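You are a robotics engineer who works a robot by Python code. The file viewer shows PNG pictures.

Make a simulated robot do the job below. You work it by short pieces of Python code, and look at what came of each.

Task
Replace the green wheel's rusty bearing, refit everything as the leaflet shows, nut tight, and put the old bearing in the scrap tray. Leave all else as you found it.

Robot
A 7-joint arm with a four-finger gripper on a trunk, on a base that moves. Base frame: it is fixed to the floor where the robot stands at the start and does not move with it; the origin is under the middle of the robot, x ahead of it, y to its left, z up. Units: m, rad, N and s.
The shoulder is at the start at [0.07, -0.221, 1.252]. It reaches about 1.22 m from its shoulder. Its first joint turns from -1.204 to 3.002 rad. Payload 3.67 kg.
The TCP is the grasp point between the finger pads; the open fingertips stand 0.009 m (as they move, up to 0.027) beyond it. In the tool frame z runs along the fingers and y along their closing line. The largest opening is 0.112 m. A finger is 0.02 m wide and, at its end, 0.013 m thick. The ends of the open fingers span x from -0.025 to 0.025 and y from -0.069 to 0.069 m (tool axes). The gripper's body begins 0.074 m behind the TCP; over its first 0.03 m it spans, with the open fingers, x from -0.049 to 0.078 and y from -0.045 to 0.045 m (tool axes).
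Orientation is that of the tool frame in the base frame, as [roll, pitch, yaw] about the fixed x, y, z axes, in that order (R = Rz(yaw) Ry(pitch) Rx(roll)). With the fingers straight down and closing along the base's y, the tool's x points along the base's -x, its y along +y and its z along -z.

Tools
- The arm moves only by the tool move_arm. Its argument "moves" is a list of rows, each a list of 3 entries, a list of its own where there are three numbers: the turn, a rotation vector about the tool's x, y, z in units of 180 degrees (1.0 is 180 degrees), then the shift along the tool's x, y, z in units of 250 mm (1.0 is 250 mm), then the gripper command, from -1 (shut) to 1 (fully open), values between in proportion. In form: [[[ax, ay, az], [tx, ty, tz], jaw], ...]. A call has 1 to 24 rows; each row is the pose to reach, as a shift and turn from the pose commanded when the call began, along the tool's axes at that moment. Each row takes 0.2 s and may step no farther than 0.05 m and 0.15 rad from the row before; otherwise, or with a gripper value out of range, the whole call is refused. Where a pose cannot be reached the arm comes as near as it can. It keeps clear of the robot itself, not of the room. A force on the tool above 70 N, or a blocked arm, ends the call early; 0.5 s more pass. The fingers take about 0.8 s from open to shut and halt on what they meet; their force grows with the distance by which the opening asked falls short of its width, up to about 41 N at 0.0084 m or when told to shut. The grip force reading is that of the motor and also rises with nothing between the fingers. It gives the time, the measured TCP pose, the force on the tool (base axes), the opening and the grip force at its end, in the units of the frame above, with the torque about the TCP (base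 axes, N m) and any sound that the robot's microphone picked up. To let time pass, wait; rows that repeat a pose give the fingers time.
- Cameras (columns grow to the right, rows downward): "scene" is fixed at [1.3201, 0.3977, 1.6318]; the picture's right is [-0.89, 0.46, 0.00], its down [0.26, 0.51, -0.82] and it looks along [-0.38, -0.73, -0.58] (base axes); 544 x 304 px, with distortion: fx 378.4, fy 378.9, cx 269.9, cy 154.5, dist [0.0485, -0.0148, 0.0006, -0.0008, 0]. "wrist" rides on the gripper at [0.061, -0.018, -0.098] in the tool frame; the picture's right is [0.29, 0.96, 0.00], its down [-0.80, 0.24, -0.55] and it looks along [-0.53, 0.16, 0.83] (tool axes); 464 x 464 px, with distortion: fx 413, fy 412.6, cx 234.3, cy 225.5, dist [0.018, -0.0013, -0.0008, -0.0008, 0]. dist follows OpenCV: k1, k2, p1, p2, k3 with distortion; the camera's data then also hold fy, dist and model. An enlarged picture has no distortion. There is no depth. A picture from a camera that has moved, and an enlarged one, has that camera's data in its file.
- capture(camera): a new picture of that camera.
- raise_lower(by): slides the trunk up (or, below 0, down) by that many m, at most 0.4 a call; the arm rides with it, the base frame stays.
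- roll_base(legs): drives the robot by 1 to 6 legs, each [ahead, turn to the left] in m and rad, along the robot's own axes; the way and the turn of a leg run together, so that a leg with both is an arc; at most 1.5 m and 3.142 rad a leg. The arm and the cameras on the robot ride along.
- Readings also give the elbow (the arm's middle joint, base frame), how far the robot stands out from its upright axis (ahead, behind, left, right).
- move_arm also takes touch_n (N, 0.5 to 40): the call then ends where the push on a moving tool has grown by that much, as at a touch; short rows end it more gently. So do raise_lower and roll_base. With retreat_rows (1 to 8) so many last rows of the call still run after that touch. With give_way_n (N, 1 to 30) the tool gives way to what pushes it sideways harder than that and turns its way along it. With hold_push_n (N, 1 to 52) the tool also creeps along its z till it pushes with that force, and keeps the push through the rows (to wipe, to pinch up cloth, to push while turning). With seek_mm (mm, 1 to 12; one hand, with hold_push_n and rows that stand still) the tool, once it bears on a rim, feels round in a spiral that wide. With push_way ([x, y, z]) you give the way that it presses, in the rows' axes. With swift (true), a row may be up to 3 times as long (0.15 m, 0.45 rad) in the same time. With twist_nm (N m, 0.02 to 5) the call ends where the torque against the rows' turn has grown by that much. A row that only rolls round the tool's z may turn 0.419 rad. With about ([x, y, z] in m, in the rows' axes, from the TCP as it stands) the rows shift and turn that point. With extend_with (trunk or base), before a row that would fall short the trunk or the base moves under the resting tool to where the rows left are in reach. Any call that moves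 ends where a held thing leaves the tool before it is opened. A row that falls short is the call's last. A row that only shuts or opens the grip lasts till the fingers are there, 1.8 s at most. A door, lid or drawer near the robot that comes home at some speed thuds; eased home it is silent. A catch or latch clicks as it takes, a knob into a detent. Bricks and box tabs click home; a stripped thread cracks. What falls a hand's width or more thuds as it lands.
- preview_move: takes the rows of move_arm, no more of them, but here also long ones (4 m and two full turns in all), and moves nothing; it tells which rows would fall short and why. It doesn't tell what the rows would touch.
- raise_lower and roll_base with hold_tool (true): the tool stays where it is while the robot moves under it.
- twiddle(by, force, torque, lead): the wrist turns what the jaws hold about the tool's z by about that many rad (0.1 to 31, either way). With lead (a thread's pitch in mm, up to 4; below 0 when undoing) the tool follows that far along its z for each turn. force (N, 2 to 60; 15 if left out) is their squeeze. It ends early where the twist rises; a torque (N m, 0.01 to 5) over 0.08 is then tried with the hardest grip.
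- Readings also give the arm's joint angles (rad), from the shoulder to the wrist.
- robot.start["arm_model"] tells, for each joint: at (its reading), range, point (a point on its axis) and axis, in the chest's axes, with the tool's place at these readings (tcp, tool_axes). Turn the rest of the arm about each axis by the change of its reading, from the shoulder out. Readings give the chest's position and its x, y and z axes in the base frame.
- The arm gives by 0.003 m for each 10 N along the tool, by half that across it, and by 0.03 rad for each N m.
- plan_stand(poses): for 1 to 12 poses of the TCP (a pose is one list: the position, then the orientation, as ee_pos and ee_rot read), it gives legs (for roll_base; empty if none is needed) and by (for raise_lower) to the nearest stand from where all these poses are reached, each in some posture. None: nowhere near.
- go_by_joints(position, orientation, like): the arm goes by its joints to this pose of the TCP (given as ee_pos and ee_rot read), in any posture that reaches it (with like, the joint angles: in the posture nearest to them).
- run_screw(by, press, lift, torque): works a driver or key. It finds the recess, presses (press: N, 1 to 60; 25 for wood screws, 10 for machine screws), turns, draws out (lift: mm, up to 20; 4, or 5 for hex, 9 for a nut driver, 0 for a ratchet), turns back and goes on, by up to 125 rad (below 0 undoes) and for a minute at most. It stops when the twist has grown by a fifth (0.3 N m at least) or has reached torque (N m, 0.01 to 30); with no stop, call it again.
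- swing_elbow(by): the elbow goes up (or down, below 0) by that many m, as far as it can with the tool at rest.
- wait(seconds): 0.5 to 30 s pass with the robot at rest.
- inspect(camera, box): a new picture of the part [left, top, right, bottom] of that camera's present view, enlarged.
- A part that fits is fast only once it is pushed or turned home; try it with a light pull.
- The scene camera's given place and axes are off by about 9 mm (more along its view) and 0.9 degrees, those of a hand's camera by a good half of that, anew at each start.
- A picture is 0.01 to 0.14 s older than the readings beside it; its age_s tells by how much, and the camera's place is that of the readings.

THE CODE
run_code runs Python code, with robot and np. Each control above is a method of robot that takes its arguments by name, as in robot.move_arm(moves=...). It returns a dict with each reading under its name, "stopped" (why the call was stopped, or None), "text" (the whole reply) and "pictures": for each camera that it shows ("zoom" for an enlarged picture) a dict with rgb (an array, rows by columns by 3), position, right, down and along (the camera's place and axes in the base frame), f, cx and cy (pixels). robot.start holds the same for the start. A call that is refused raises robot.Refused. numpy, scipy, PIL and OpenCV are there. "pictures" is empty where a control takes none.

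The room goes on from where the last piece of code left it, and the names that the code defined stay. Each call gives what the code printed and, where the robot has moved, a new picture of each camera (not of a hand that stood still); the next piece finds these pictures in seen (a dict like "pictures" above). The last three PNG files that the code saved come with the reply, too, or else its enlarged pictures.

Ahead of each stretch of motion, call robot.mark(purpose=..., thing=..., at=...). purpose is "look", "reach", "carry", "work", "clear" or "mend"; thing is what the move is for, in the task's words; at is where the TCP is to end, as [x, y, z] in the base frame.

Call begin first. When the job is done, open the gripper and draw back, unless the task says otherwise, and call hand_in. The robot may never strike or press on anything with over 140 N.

Request:
begin()

```text
The code runs in /workdir/runs/start0.
time_s: 0.0
ee_pos: [0.5101, -0.5286, 1.249]
ee_rot: [-3.141, -0.001, -3.141]
contact_force: [0.2, -0.1, 0.4]
moment: [-0.03, 0.0, 0.01]
gripper_width: 0.112
grip_force: 0.1
joint angles: [2.822, -0.059, -0.75, 2.059, 0.33, -0.911, -0.922]
elbow: [0.2577, -0.2162, 1.7382]
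trunk travel left (down, up): [-0.7, 0.14]
robot x, y, heading: [0.0006, 0.0005, -0.001]
stands out: [0.578, 0.28, 0.3, 0.606]
chest position: [0.0002, -0.0021, 1.2521]
chest axes: [[1.0, 0.0, -0.0001], [0.0, 1.0, 0.0004], [0.0001, -0.0004, 1.0]]
at 0 s; pictures: scene, wrist
```

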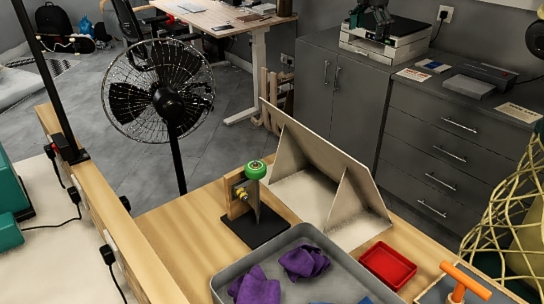

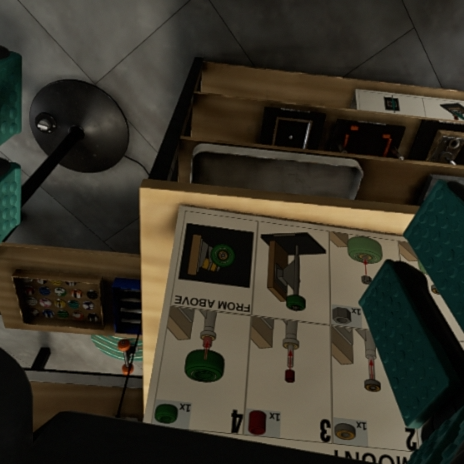

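```python
from PIL import Image
import cv2
print(robot.start.keys())
print(robot.start['arm_model'])
for k,p in robot.start['pictures'].items():
    print(k,{a:b for a,b in p.items() if a!='rgb'})
def save(p,name,rot=0,scale=1):
    im=Image.fromarray(p['rgb'])
    if rot: im=im.rotate(rot,expand=True)
    if scale!=1: im=im.resize((int(im.width*scale),int(im.height*scale)),Image.LANCZOS)
    im.save(name)
def zoom(cam,box,name,rot=0):
    r=robot.inspect(camera=cam,box=box)
    p=r['pictures']['zoom']
    save(p,name,rot)
    return p
z=zoom('wrist',[130,180,464,464],'a.png',180)
print(z['rgb'].shape,{a:b for a,b in z.items() if a!='rgb'})
z=zoom('scene',[200,130,330,260],'b.png')
z=zoom('scene',[200,150,544,304],'c.png')
```

```text
dict_keys(['stopped', 'text', 'time_s', 'ee_pos', 'ee_rot', 'contact_force', 'moment', 'gripper_width', 'grip_force', 'joint angles', 'elbow', 'trunk travel left (down, up)', 'robot x, y, heading', 'stands out', 'chest position', 'chest axes', 'pictures', 'arm_model'])
{'at': [2.8222, -0.05969, -0.75084, 2.05862, 0.32969, -0.91089, -0.92206], 'range': [[-1.15192, 2.96706], [-0.40143, 2.56563], [-2.56563, 2.56563], [0.03491, 2.51327], [-2.86234, 2.86234], [-2.00713, 2.00713], [-3.00197, 3.00197]], 'point': [[0.0698, -0.1357, 0.0001], [0.0698, -0.221, 0.0002], [0.1187, -0.2116, 0.148], [0.2586, -0.2147, 0.486], [0.3542, -0.3211, 0.4193], [0.5101, -0.5267, 0.2193], [0.5101, -0.5267, 0.1643]], 'axis': [[0.0, -1.0, 0.0004], [0.9494, -0.0001, -0.3139], [0.3134, 0.0601, 0.9477], [0.634, 0.7297, -0.2559], [0.4776, -0.6298, -0.6126], [-0.7968, -0.6042, 0.0], [0.0003, -0.0004, -1.0]], 'slides': [False, False, False, False, False, False, False], 'tcp': [0.5102, -0.5268, -0.0022], 'tool_axes': [[-1.0, -0.0001, -0.0003], [-0.0001, 1.0, -0.0004], [0.0003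, -0.0004, -1.0]]}
scene {'position': array([1.3201, 0.3977, 1.6318]), 'right': array([-0.8885,  0.4588,  0.    ]), 'down': array([ 0.2644,  0.512 , -0.8173]), 'along': array([-0.375 , -0.7262, -0.5762]), 'f': 378.4, 'cx': 269.9, 'cy': 154.5, 'fy': 378.9, 'dist': array([ 0.0485, -0.0148,  0.0006, -0.0008,  0.    ]), 'model': 'radial', 'age_s': 0.033}
wrist {'position': array([ 0.4491, -0.5466,  1.3491]), 'right': array([-2.877e-01,  9.578e-01, -4.000e-04]), 'down': array([0.7971, 0.2396, 0.5542]), 'along': array([ 0.5308,  0.1592, -0.8324]), 'f': 413.0, 'cx': 234.3, 'cy': 225.5, 'fy': 412.6, 'dist': array([ 0.018 , -0.0013, -0.0008, -0.0008,  0.    ]), 'model': 'radial', 'age_s': 0.021}
(464, 464, 3) {'position': array([ 0.4491, -0.5466,  1.3491]), 'right': array([-2.877e-01,  9.578e-01, -4.000e-04]), 'down': array([0.7971, 0.2396, 0.5542]), 'along': array([ 0.5308,  0.1592, -0.8324]), 'f': 576.0, 'cx': 145.1, 'cy': 130.1, 'age_s': 0.021}
at 0 s; pictures: a.png, b.png, c.png
```

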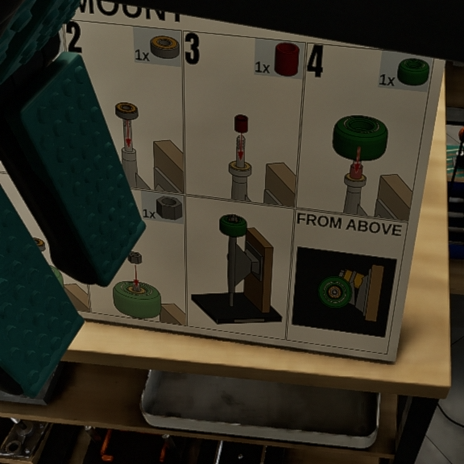

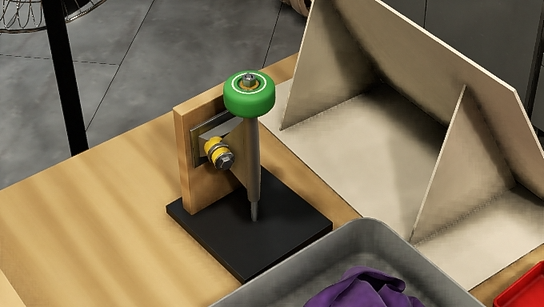

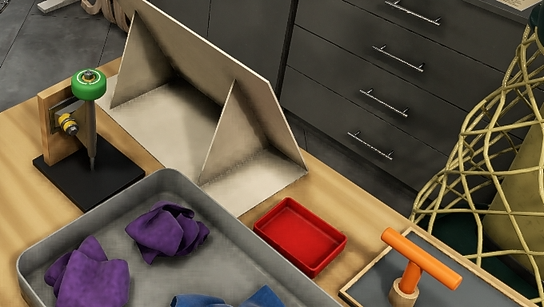

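```python
z=zoom('wrist',[140,300,300,460],'a.png',180)
z=zoom('wrist',[280,300,440,460],'b.png',180)
z=zoom('wrist',[300,210,440,350],'c.png',180)
```

```text
at 0 s; pictures: a.png, b.png, c.png
```

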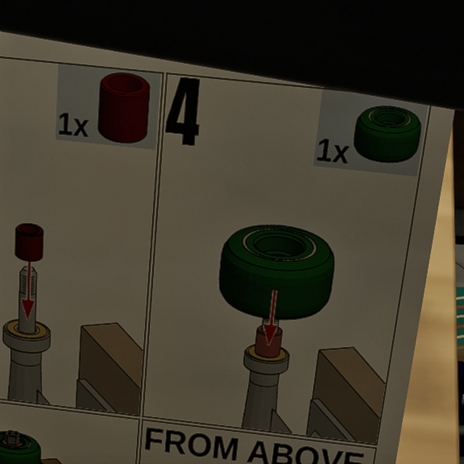

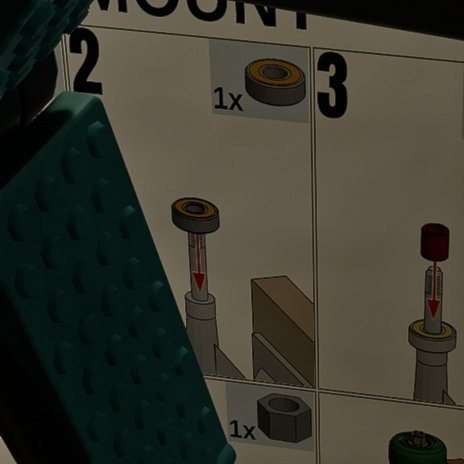

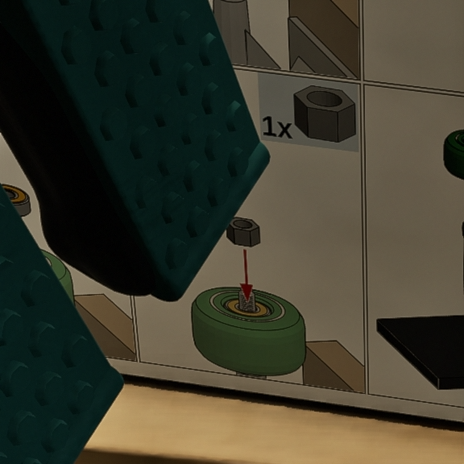

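```python
z=zoom('scene',[226,152,286,186],'a.png')
z=zoom('scene',[400,230,544,304],'b.png')
z=zoom('scene',[200,210,400,304],'c.png')
```

```text
at 0 s; pictures: a.png, b.png, c.png
```

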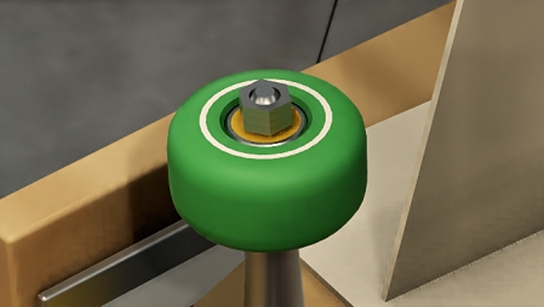

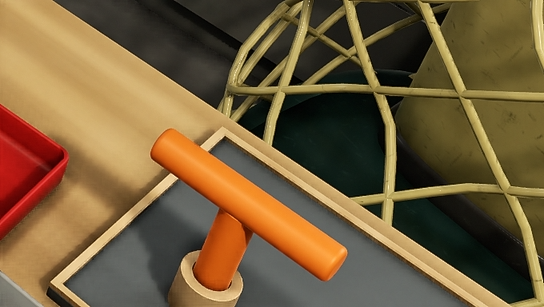

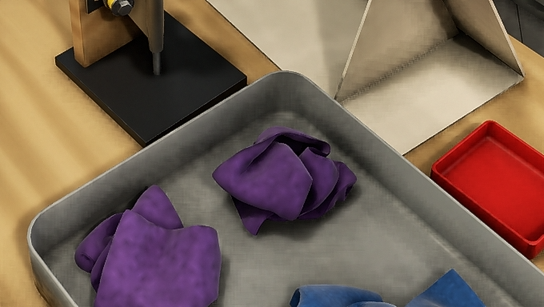

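```python
from scipy.spatial.transform import Rotation as Rot
np.set_printoptions(precision=4,suppress=True)
def ray(p,u,v):
    f=p['f'];fy=p.get('fy',f)
    if 'dist' in p:
        K=np.array([[f,0,p['cx']],[0,fy,p['cy']],[0,0,1.]])
        x,y=cv2.undistortPoints(np.array([[[u,v]]],float),K,np.array(p['dist'],float))[0,0]
    else:
        x=(u-p['cx'])/f;y=(v-p['cy'])/fy
    d=np.array(p['right'])*x+np.array(p['down'])*y+np.array(p['along'])
    return np.array(p['position'],float),d/np.linalg.norm(d)
def atz(p,u,v,z):
    o,d=ray(p,u,v);return o+d*(z-o[2])/d[2]
def proj(p,P):
    q=np.array(P,float)-p['position'];x,y,z=q@p['right'],q@p['down'],q@p['along']
    x/=z;y/=z
    if 'dist' in p:
        k1,k2,p1,p2,k3=p['dist'];r2=x*x+y*y;s=1+k1*r2+k2*r2*r2
        x,y=x*s+2*p1*x*y+p2*(r2+2*x*x),y*s+p1*(r2+2*y*y)+2*p2*x*y
    return np.array([p['cx']+p['f']*x,p['cy']+p.get('fy',p['f'])*y])
def tri(rays):
    A=np.zeros((3,3));b=np.zeros(3)
    for o,d in rays:
        M=np.eye(3)-np.outer(d,d);A+=M;b+=M@o
    P=np.linalg.solve(A,b)
    return P,[np.linalg.norm(np.cross(P-o,d)) for o,d in rays]
S0=robot.start['pictures']['scene'];W0=robot.start['pictures']['wrist']
save(S0,'a.png',scale=3);save(W0,'b.png',scale=2)
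for z in [0.7,0.75,0.8,0.85,0.9,0.95]:
    print(z,'W corner',atz(W0,141,187,z),atz(W0,143,400,z),atz(W0,410,213,z),'S',atz(S0,135,218,z),atz(S0,220,179,z),atz(S0,392,213,z),atz(S0,455,254,z))
```

```text
0.7 W corner [ 0.832  -0.6047  0.7   ] [ 1.4576 -0.493   0.7   ] [ 0.7431 -0.1197  0.7   ] S [ 1.298  -0.6536  0.7   ] [ 0.9632 -0.7187  0.7   ] [ 0.4972 -0.2668  0.7   ] [ 0.4499 -0.042   0.7   ]
0.75 W corner [ 0.8025 -0.6002  0.75  ] [ 1.3799 -0.4971  0.75  ] [ 0.7205 -0.1526  0.75  ] S [ 1.2992 -0.5972  0.75  ] [ 0.9823 -0.6588  0.75  ] [ 0.5414 -0.2311  0.75  ] [ 0.4966 -0.0184  0.75  ]
0.8 W corner [ 0.773  -0.5957  0.8   ] [ 1.3022 -0.5013  0.8   ] [ 0.6978 -0.1855  0.8   ] S [ 1.3004 -0.5408  0.8   ] [ 1.0015 -0.5989  0.8   ] [ 0.5855 -0.1955  0.8   ] [0.5433 0.0052 0.8   ]
0.85 W corner [ 0.7435 -0.5913  0.85  ] [ 1.2245 -0.5054  0.85  ] [ 0.6752 -0.2183  0.85  ] S [ 1.3016 -0.4844  0.85  ] [ 1.0206 -0.539   0.85  ] [ 0.6297 -0.1598  0.85  ] [0.59   0.0288 0.85  ]
0.9 W corner [ 0.714  -0.5868  0.9   ] [ 1.1468 -0.5095  0.9   ] [ 0.6525 -0.2512  0.9   ] S [ 1.3028 -0.4279  0.9   ] [ 1.0398 -0.4791  0.9   ] [ 0.6738 -0.1242  0.9   ] [0.6367 0.0524 0.9   ]
0.95 W corner [ 0.6845 -0.5823  0.95  ] [ 1.0692 -0.5137  0.95  ] [ 0.6299 -0.2841  0.95  ] S [ 1.3039 -0.3715  0.95  ] [ 1.0589 -0.4192  0.95  ] [ 0.718  -0.0885  0.95  ] [0.6834 0.076  0.95  ]
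at 0 s; pictures: a.png, b.png
```

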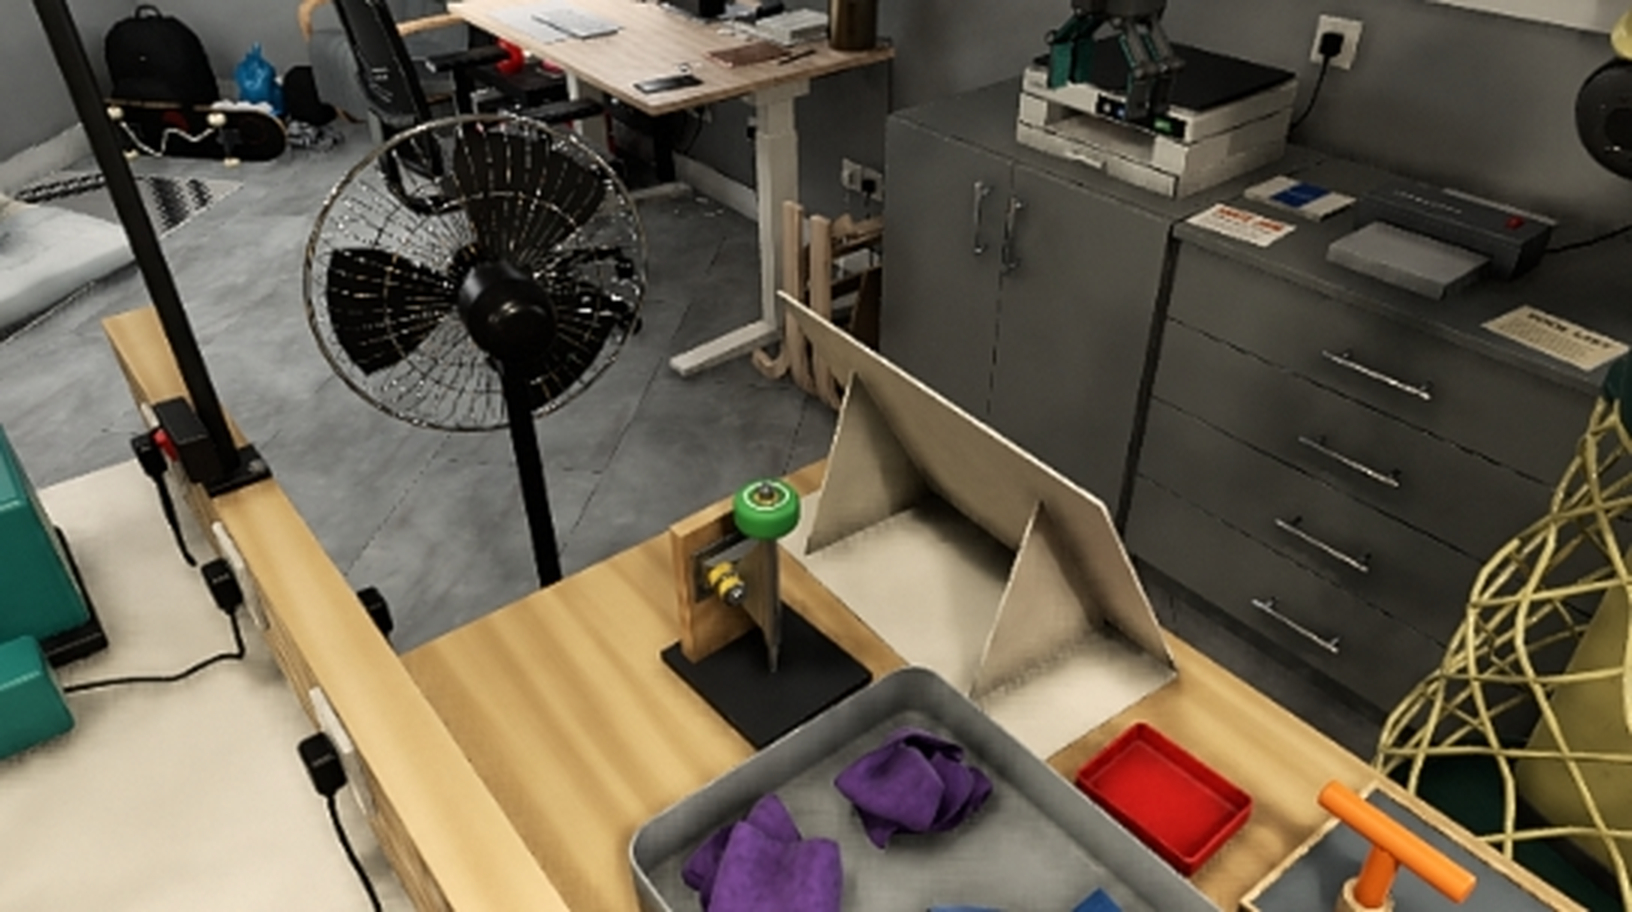

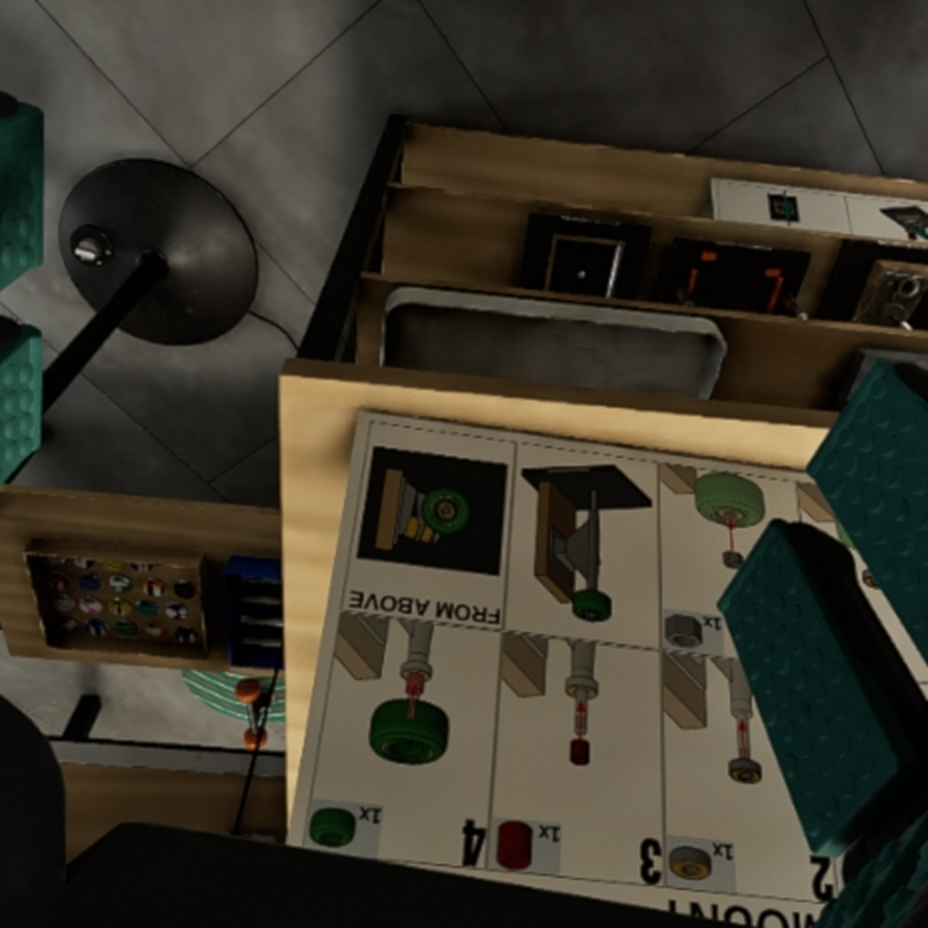

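```python
ZT=0.86
def s3(u,v,z): return atz(S0,(u+.5)/3-.5,(v+.5)/3-.5,z)
print('axle bottom',s3(773,670,ZT+0.01))
for z in [1.0,1.03,1.06,1.09]: print('axle top',s3(767,487,z))
print('leaflet foot',s3(1177,678,ZT),s3(1045,760,ZT),s3(972,695,ZT),s3(806,552,ZT))
for z in [1.0,1.03,1.06,1.09]: print('leaflet top',s3(780,291,z),s3(1102,500,z))
print('red tray',[s3(*q,ZT+0.02) for q in [(1142,723),(1251,798),(1190,862),(1077,776)]])
print('mat',s3(1378,785,ZT+.005),s3(1242,905,ZT+.005))
for z in [.92,.95,.98,1.0]: print('T',s3(1330,795,z),s3(1465,885,z))
print('grey bin',s3(920,668,ZT+.06),s3(630,850,ZT+.06))
print([m for m in dir(robot) if not m.startswith('_')])
z=zoom('scene',[330,0,410,50],'a.png')
z=zoom('scene',[210,150,300,250],'b.png')
z=zoom('scene',[350,230,430,300],'c.png')
```

```text
axle bottom [ 1.0065 -0.2855  0.87  ]
axle top [ 0.9622 -0.3849  1.    ]
axle top [ 0.9792 -0.3477  1.03  ]
axle top [ 0.9962 -0.3105  1.06  ]
axle top [ 1.0132 -0.2734  1.09  ]
leaflet foot [ 0.6733 -0.1144  0.86  ] [ 0.8407 -0.0919  0.86  ] [ 0.8543 -0.1828  0.86  ] [ 0.8962 -0.434   0.86  ]
leaflet top [ 0.7726 -0.7449  1.    ] [ 0.6961 -0.2249  1.    ]
leaflet top [ 0.7986 -0.6907  1.03  ] [ 0.7257 -0.1953  1.03  ]
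leaflet top [ 0.8246 -0.6364  1.06  ] [ 0.7554 -0.1658  1.06  ]
leaflet top [ 0.8506 -0.5822  1.09  ] [ 0.785  -0.1362  1.09  ]
red tray [array([ 0.7538, -0.074 ,  0.88  ]), array([0.729 , 0.0268, 0.88  ]), array([0.8146, 0.0501, 0.88  ]), array([ 0.8398, -0.0538,  0.88  ])]
mat [0.614  0.0564 0.865 ] [0.7961 0.0888 0.865 ]
T [0.7049 0.0713 0.92  ] [0.6822 0.1689 0.92  ]
T [0.7308 0.0851 0.95  ] [0.7091 0.1786 0.95  ]
T [0.7567 0.0988 0.98  ] [0.736  0.1882 0.98  ]
T [0.774 0.108 1.   ] [0.7539 0.1946 1.    ]
grey bin [ 0.9129 -0.1844  0.92  ] [ 1.1983 -0.1259  0.92  ]
['Refused', 'start']
at 0 s; pictures: a.png, b.png, c.png
```

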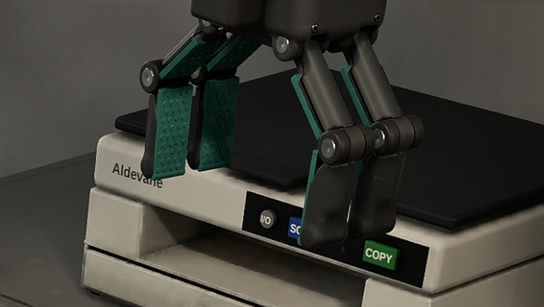

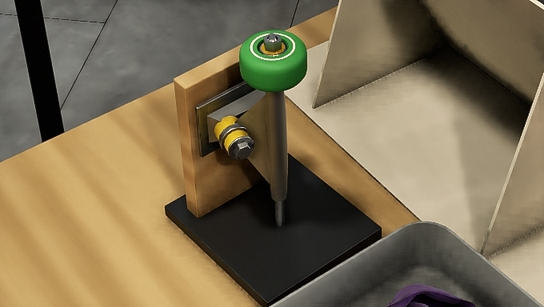

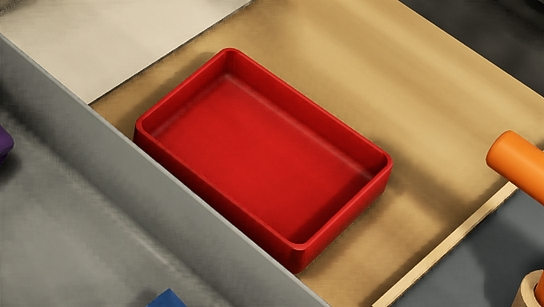

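```python
def Rd(yaw):
    # fingers straight down; yaw 0 = start orientation
    return Rot.from_euler('z',yaw).as_matrix()@np.diag([-1.,1,-1])
def rpy(R): return Rot.from_matrix(R).as_euler('xyz').tolist()
def pose(r): return np.array(r['ee_pos'],float),Rot.from_euler('xyz',r['ee_rot']).as_matrix()
print(proj(S0,[0,0,0.3]),proj(S0,[0.3,0,0.3]),proj(S0,[0.07,-0.221,1.252]))
for P in [[1.007,-0.286,1.25],[1.007,-0.286,1.06],[0.72,0.15,1.0],[0.7,0.3,0.89]]:
    r=robot.plan_stand(poses=[P+rpy(Rd(0.18))]);print(P,r['text'])
p0,R0=pose(robot.start)
def relrow(p0,R0,p,R,j): return [(Rot.from_matrix(R0.T@R).as_rotvec()/np.pi).tolist(),(R0.T@(np.array(p)-p0)/0.25).tolist(),float(j)]
r=robot.preview_move(moves=[relrow(p0,R0,P,Rd(0.18),1) for P in [[0.5,-0.3,1.25],[0.45,0.15,1.2],[0.57,0.15,1.0],[0.55,0.3,0.89],[0.57,0.15,1.25],[0.857,-0.286,1.25],[0.857,-0.286,1.06]]])
print(r)
```

```text
[516.3802 288.2265] [463.5937 319.5239] [551.1767  39.8103]
[1.007, -0.286, 1.25] legs: [[0.15, 0.0]]
by: 0.1
[1.007, -0.286, 1.06] legs: [[0.15, 0.0]]
by: 0.0
[0.72, 0.15, 1.0] legs: []
by: 0.0
[0.7, 0.3, 0.89] legs: [[0.0, -1.571], [-0.075, 0.0], [0.0, 1.571]]
by: 0.0
{'stopped': None, 'text': "would fall short: row 1, 2, 3, 4, 5, 6 (row 1: the arm would meet the robot's body; short by 0.066 m and 0.052 rad; another posture of the arm reaches the last pose; with extend_with the robot looks for a place from which the rows are in reach)", 'would fall short': "row 1, 2, 3, 4, 5, 6 (row 1: the arm would meet the robot's body; short by 0.066 m and 0.052 rad; another posture of the arm reaches the last pose; with extend_with the robot looks for a place from which the rows are in reach)", 'pictures': {}}
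at 0 s; pictures: scene, wrist
```

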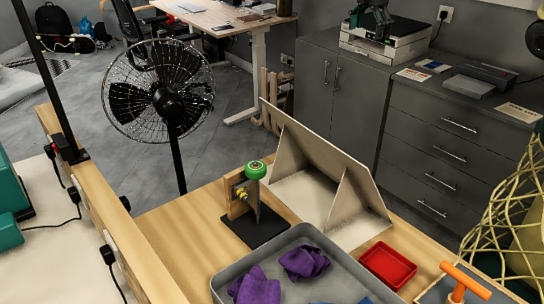

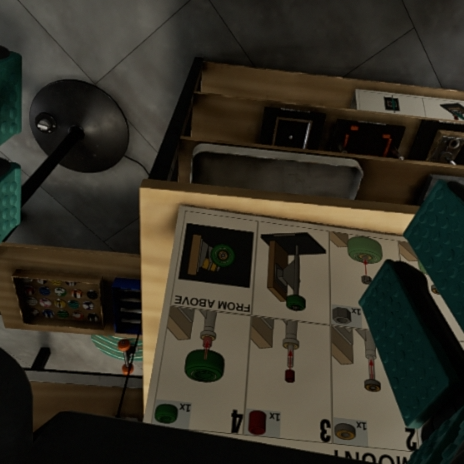

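```python
from scipy.optimize import least_squares
AM=robot.start['arm_model']
qa=np.array(AM['at']);QR=np.array(AM['range']);JP=np.array(AM['point']);JA=np.array(AM['axis']);JA/=np.linalg.norm(JA,axis=1)[:,None]
def fk(q):
    R=np.eye(3);t=np.zeros(3);pts=[]
    for i in range(7):
        pts.append(R@JP[i]+t)
        Ri=Rot.from_rotvec(JA[i]*(q[i]-qa[i])).as_matrix()
        t=t+R@(JP[i]-Ri@JP[i]);R=R@Ri
    return R@np.array(AM['tcp'])+t,R@np.array(AM['tool_axes']).T,np.array(pts)
def ik(P,Rw,chest,head,q0,w=0.003):
    Rc=Rot.from_euler('z',head).as_matrix()
    p=Rc.T@(np.array(P)-chest);R=Rc.T@Rw
    def f(q):
        a,b,_=fk(q);return np.r_[a-p,0.3*Rot.from_matrix(b@R.T).as_rotvec(),w*(q-q0)]
    s=least_squares(f,np.clip(q0,QR[:,0]+1e-3,QR[:,1]-1e-3),bounds=(QR[:,0],QR[:,1]))
    return s.x,np.linalg.norm(s.fun[:6]),Rc@fk(s.x)[2][3]+chest
print(fk(np.zeros(7)))
rng=np.random.default_rng(0)
for P in [[0.72,0.15,1.0],[0.68,0.3,0.89],[1.007,-0.286,1.2]]:
    print(P)
    for k in range(10):
        q,e,el=ik(P,Rd(0.18),np.array([0.15,0,1.3]),0.18,rng.uniform(QR[:,0],QR[:,1]),0.001)
        if e<1e-3: print('  ',q,el)
```

```text
(array([ 0.0698, -0.2215, -1.2214]), array([[-1.    ,  0.    , -0.0001],
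       [ 0.    ,  1.    , -0.0004],
       [ 0.0001, -0.0004, -1.    ]]), array([[ 0.0698, -0.1357,  0.0001],
       [ 0.0698, -0.221 ,  0.0001],
       [ 0.0698, -0.221 , -0.1559],
       [ 0.0332, -0.2212, -0.5199],
       [ 0.0698, -0.2212, -0.6734],
       [ 0.0698, -0.2214, -0.9999],
       [ 0.0698, -0.2214, -1.0549]]))
[0.72, 0.15, 1.0]
   [ 2.485  -0.3932  0.3144  2.0377 -2.8623  0.3723 -2.9136] [0.5336 0.0585 1.6558]
   [ 2.4879 -0.4014  0.3095  2.0377 -2.8347  0.3749 -2.9379] [0.531  0.0618 1.6554]
   [ 2.0889  0.2377  0.8312  2.0377 -1.2935 -0.846   1.5001] [ 0.7249 -0.2176  1.5322]
   [ 2.1575  0.1713  0.7512  2.0376 -1.2077 -0.7498  1.4555] [ 0.7076 -0.1881  1.5639]
   [ 0.9806  0.391   2.052   2.0377  1.1525  1.9898 -1.7188] [ 0.7007 -0.2953  1.0397]
   [ 1.8385  0.401   1.1133  2.0377  1.6446  1.1511 -1.5774] [ 0.7598 -0.2892  1.4146]
   [ 2.1047  0.2236  0.8129  2.0377  1.8658  0.8246 -1.65  ] [ 0.7213 -0.2114  1.5395]
   [ 2.3633 -0.117   0.495   2.0377  2.4823  0.4384 -2.0907] [ 0.6222 -0.0593  1.6438]
[0.68, 0.3, 0.89]
   [ 1.6524  0.0807  1.1082  1.7871 -1.5875 -1.108   1.6914] [ 0.772  -0.1208  1.3263]
   [ 1.1851  0.1845  1.6009  1.7871  1.1914  1.6098 -1.5521] [ 0.7414 -0.1774  1.1063]
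   [ 2.1654 -0.4014  0.5439  1.787  -0.6349 -0.4184  1.2162] [0.6201 0.0852 1.5381]
   [ 1.5569  0.1223  1.2094  1.7871  1.475   1.2195 -1.4571] [ 0.7752 -0.1408  1.2799]
[1.007, -0.286, 1.2]
   [ 1.2737  0.9336  2.2577  1.5604  1.3727  2.0071 -2.6197] [ 0.6492 -0.5414  1.2252]
   [ 1.9311  1.0133  1.2939  1.5603 -1.3831 -1.6046  0.524 ] [ 0.6182 -0.5689  1.3984]
   [ 1.3743  0.974   2.0985  1.5604 -1.6921 -1.9316  0.5351] [ 0.6429 -0.554   1.2561]
   [ 2.4237  0.7436  0.453   1.5603 -0.9283 -1.1997  0.3448] [ 0.5983 -0.4887  1.5751]
   [ 1.5803  1.0184  1.7943  1.5604  1.5737  1.8024 -2.5985] [ 0.6324 -0.5677  1.3112]
   [ 2.0859 -0.3758 -1.0647  1.5604 -2.0682  1.3093  2.1474] [0.6622 0.0324 1.5288]
   [ 1.2736  0.9335  2.258   1.5603 -1.769  -2.0071  0.5219] [ 0.6493 -0.5414  1.2251]
   [ 1.6911  1.0268  1.6362  1.5604 -1.5093 -1.7394  0.541 ] [ 0.6277 -0.5706  1.3387]
at 0 s; pictures: none, as the robot has not moved
```

```python
robot.mark(purpose='reach',thing='workbench with the green wheel',at=[0.773,-0.367,1.249])
r=robot.roll_base(legs=[[0.15,0.25]])
print(r['text'])
last=r
```

```text
time_s: 2.0
ee_pos: [0.7701, -0.3682, 1.2503]
ee_rot: [3.141, 0.002, -2.893]
contact_force: [-0.5, -1.0, 0.4]
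moment: [0.01, 0.0, -0.02]
gripper_width: 0.112
grip_force: 0.1
joint angles: [2.822, -0.059, -0.75, 2.058, 0.328, -0.911, -0.922]
elbow: [0.4482, -0.1291, 1.7401]
trunk travel left (down, up): [-0.7, 0.14]
robot x, y, heading: [0.1426, 0.0165, 0.245]
stands out: [0.577, 0.28, 0.3, 0.606]
chest position: [0.1479, 0.0171, 1.2517]
chest axes: [[0.9695, 0.2453, 0.0005], [-0.2453, 0.9695, 0.0005], [-0.0004, -0.0006, 1.0]]
at 2 s; pictures: scene, wrist
```

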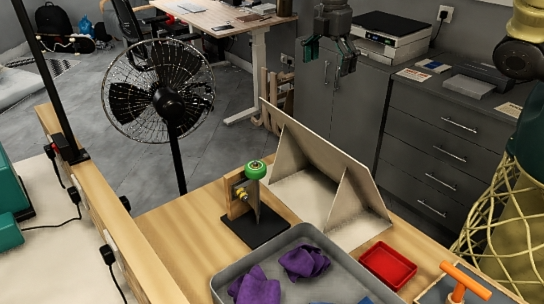

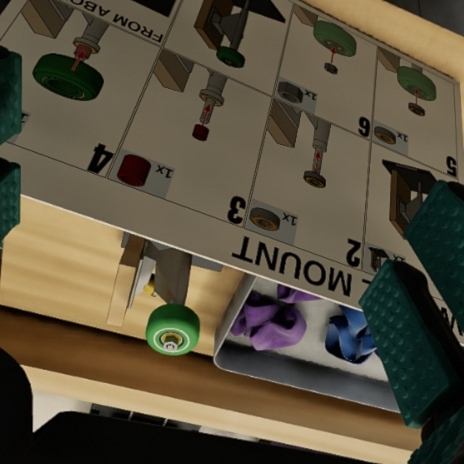

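```python
PIC={}
def Z(cam,box,name,key=None,rot=0,gain=1.0):
    r=robot.inspect(camera=cam,box=[int(round(b)) for b in box])
    p=r['pictures']['zoom']
    p['cam']=cam;p['ee']=pose(last)
    if key: PIC[key]=p
    im=p['rgb']
    if gain!=1: im=(255*(im/255.)**(1/gain)).astype(np.uint8)
    im=Image.fromarray(im).resize((im.shape[1]*2,im.shape[0]*2),Image.BICUBIC)
    if rot: im=im.rotate(rot)
    im.save(name)
    return p
def keep(key):
    for c in seen:
        p=dict(seen[c]);p['cam']=c;p['ee']=pose(last);PIC[key+c[0]]=p
keep('1')
z=Z('wrist',[134,291,212,369],'a.png','w1')
z=Z('wrist',[290,10,464,184],'b.png',rot=180,gain=1.5)
z=Z('wrist',[330,150,464,290],'c.png',rot=180,gain=1.5)
```

```text
at 2 s; pictures: a.png, b.png, c.png
```

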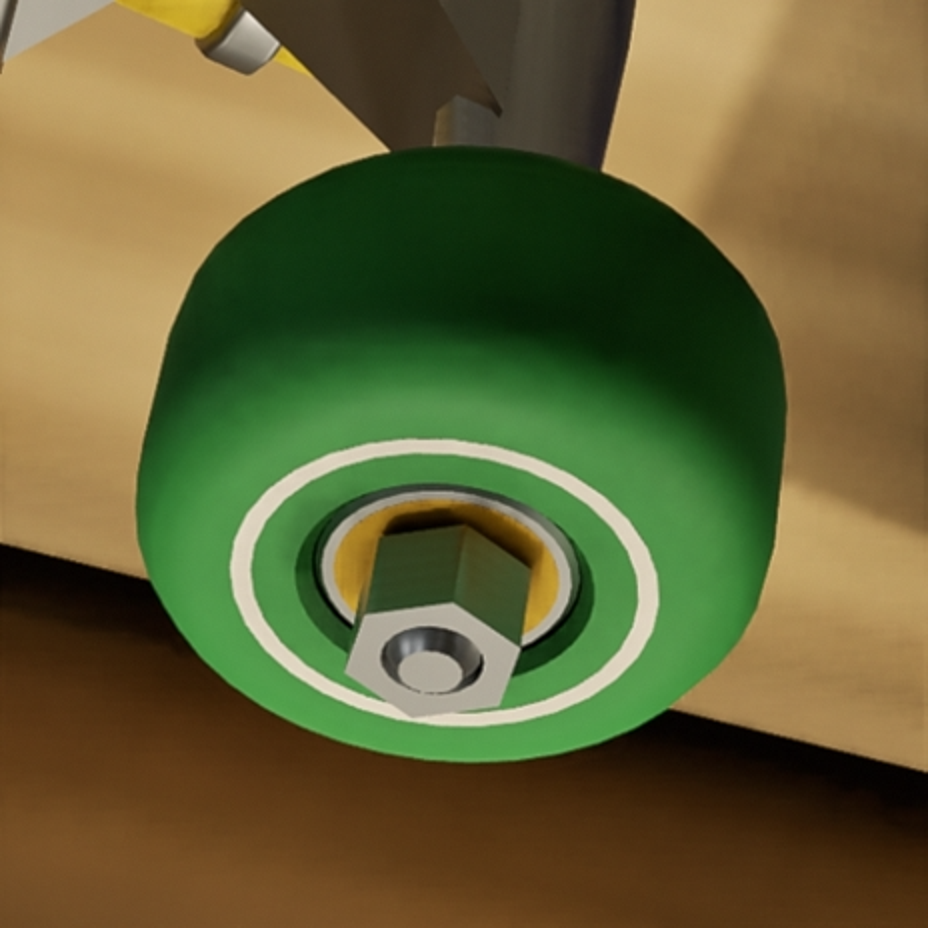

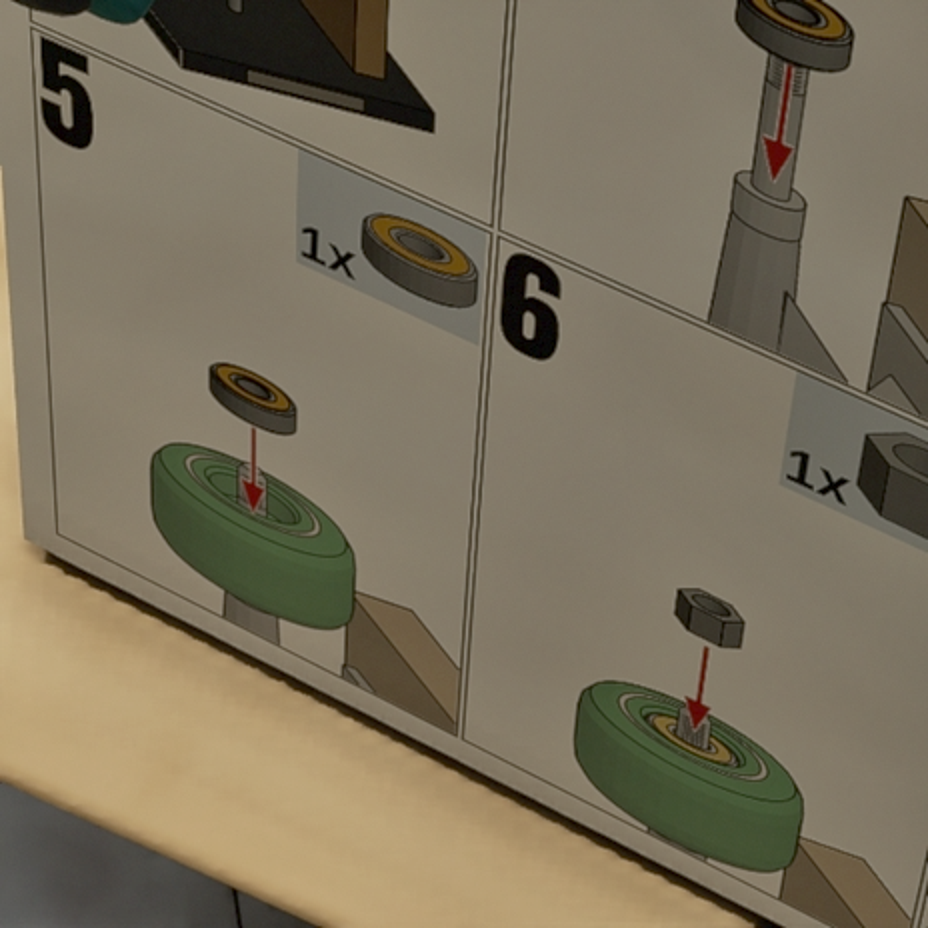

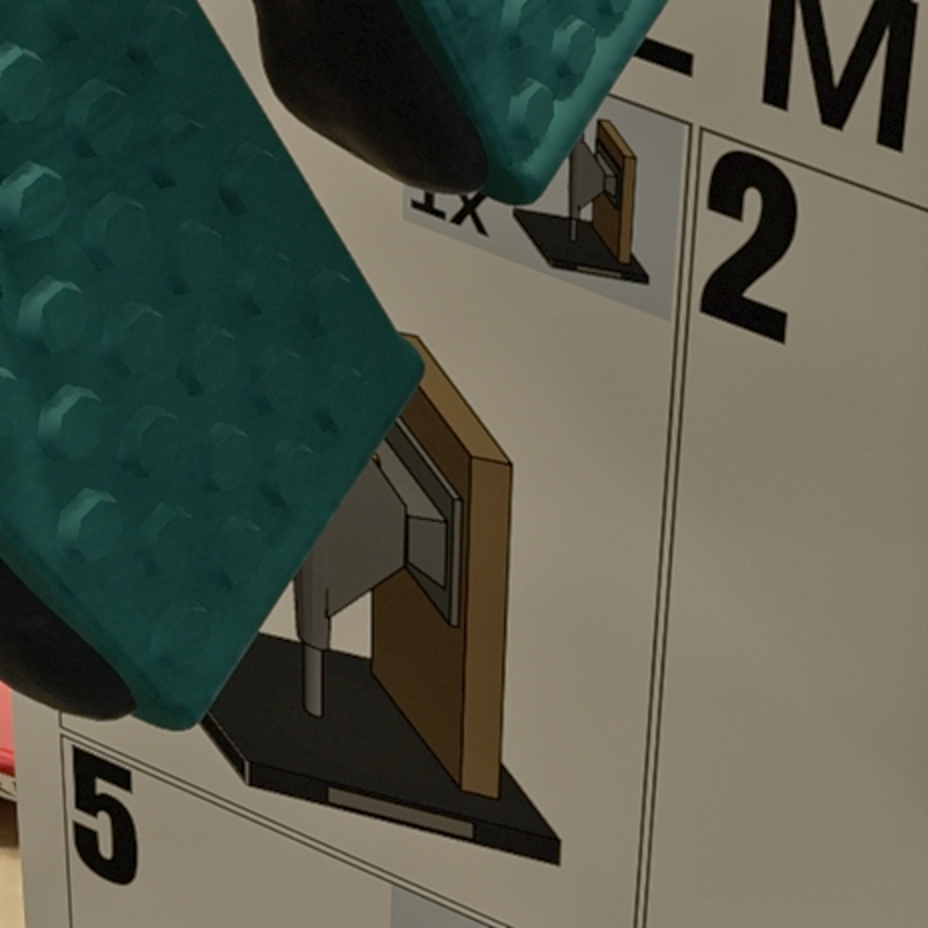

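```python
def r2(key,u,v): return ray(PIC[key],(u+.5)/2-.5,(v+.5)/2-.5)
def p2(key,P): return (proj(PIC[key],P)+.5)*2-.5
z=Z('scene',[212,142,302,192],'a.png','s1')
z=Z('scene',[280,28,374,80],'b.png','sg1')
p,R=pose(last)
for y in [-.056,.056]:
    for x in [-.025,-.005,.005,.025]:
        P=p+R@[x,y,.009];print(x,y,p2('sg1',P),proj(PIC['1w'],P))
save(PIC['1w'],'c.png',scale=2)
```

```text
-0.025 -0.056 [238.2334 452.605 ] [ 41.4385 228.9563]
-0.005 -0.056 [299.0647 430.5807] [ 44.1956 174.1252]
0.005 -0.056 [328.9964 419.7438] [ 45.7102 142.859 ]
0.025 -0.056 [387.9173 398.4111] [49.0583 70.5204]
-0.025 0.056 [612.0306 604.3247] [364.3333 303.5032]
-0.005 0.056 [672.9751 578.9777] [391.688  261.6281]
0.005 0.056 [702.9277 566.5203] [407.0536 238.1575]
0.025 0.056 [761.8231 542.0256] [441.9609 184.9694]
at 2 s; pictures: a.png, b.png, c.png
```

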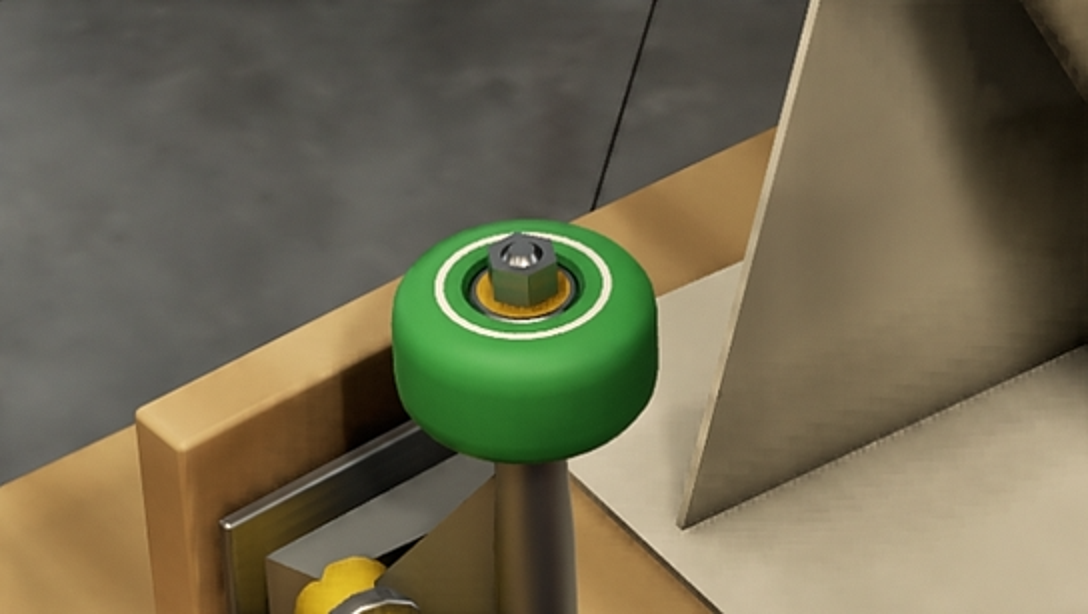

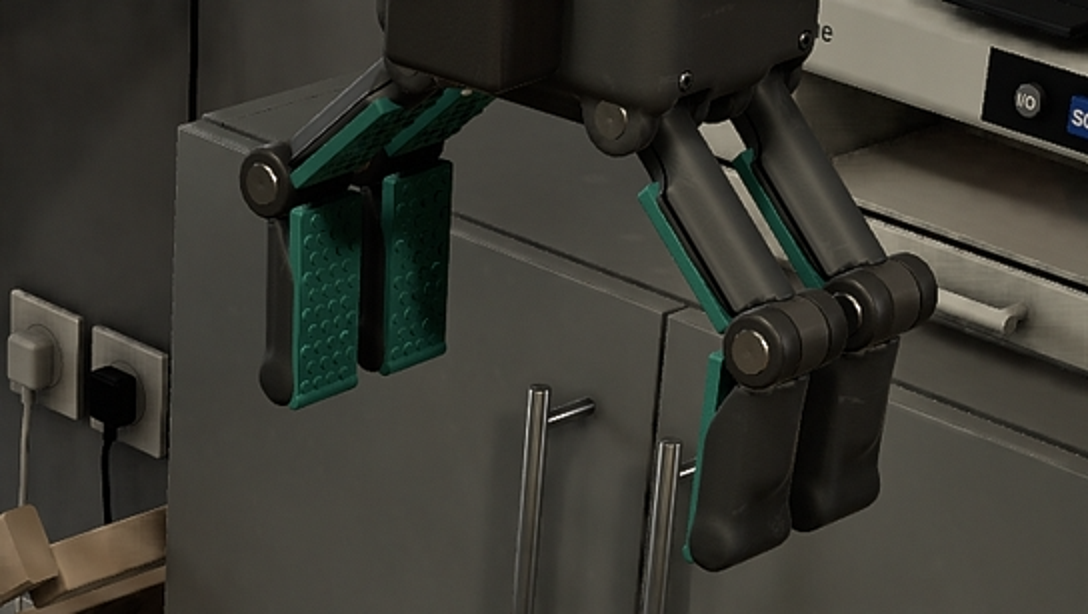

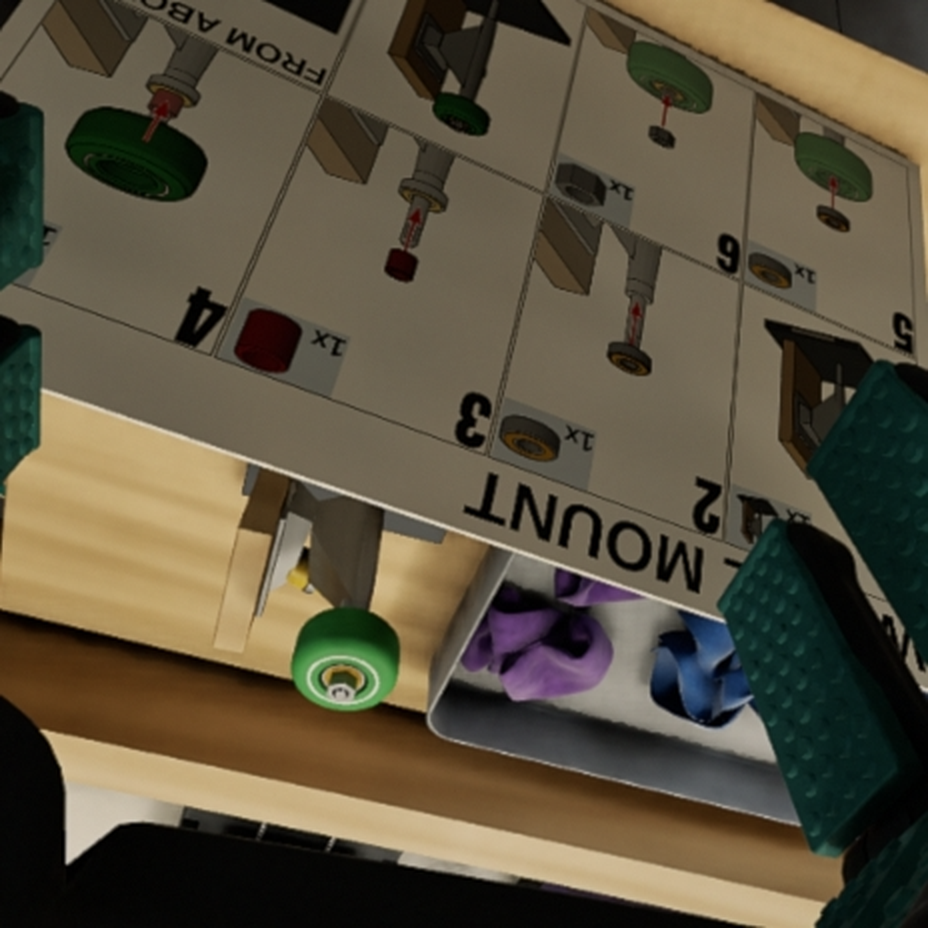

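```python
z=Z('wrist',[330,170,464,320],'a.png','fR',gain=1.6)
z=Z('wrist',[0,35,110,155],'b.png','fL1',gain=1.6)
z=Z('wrist',[0,140,110,260],'c.png','fL2',gain=1.6)
for k in ['fR','fL1','fL2']: print({a:PIC[k][a] for a in ['f','cx','cy','along']})
```

```text
{'f': 1278.1, 'cx': -270.0, 'cy': 171.5, 'along': array([ 0.4768,  0.2844, -0.8317])}
{'f': 1605.6, 'cx': 923.7, 'cy': 735.9, 'along': array([ 0.4768,  0.2844, -0.8317])}
{'f': 1600.1, 'cx': 922.6, 'cy': 330.3, 'along': array([ 0.4768,  0.2844, -0.8317])}
at 2 s; pictures: a.png, b.png, c.png
```

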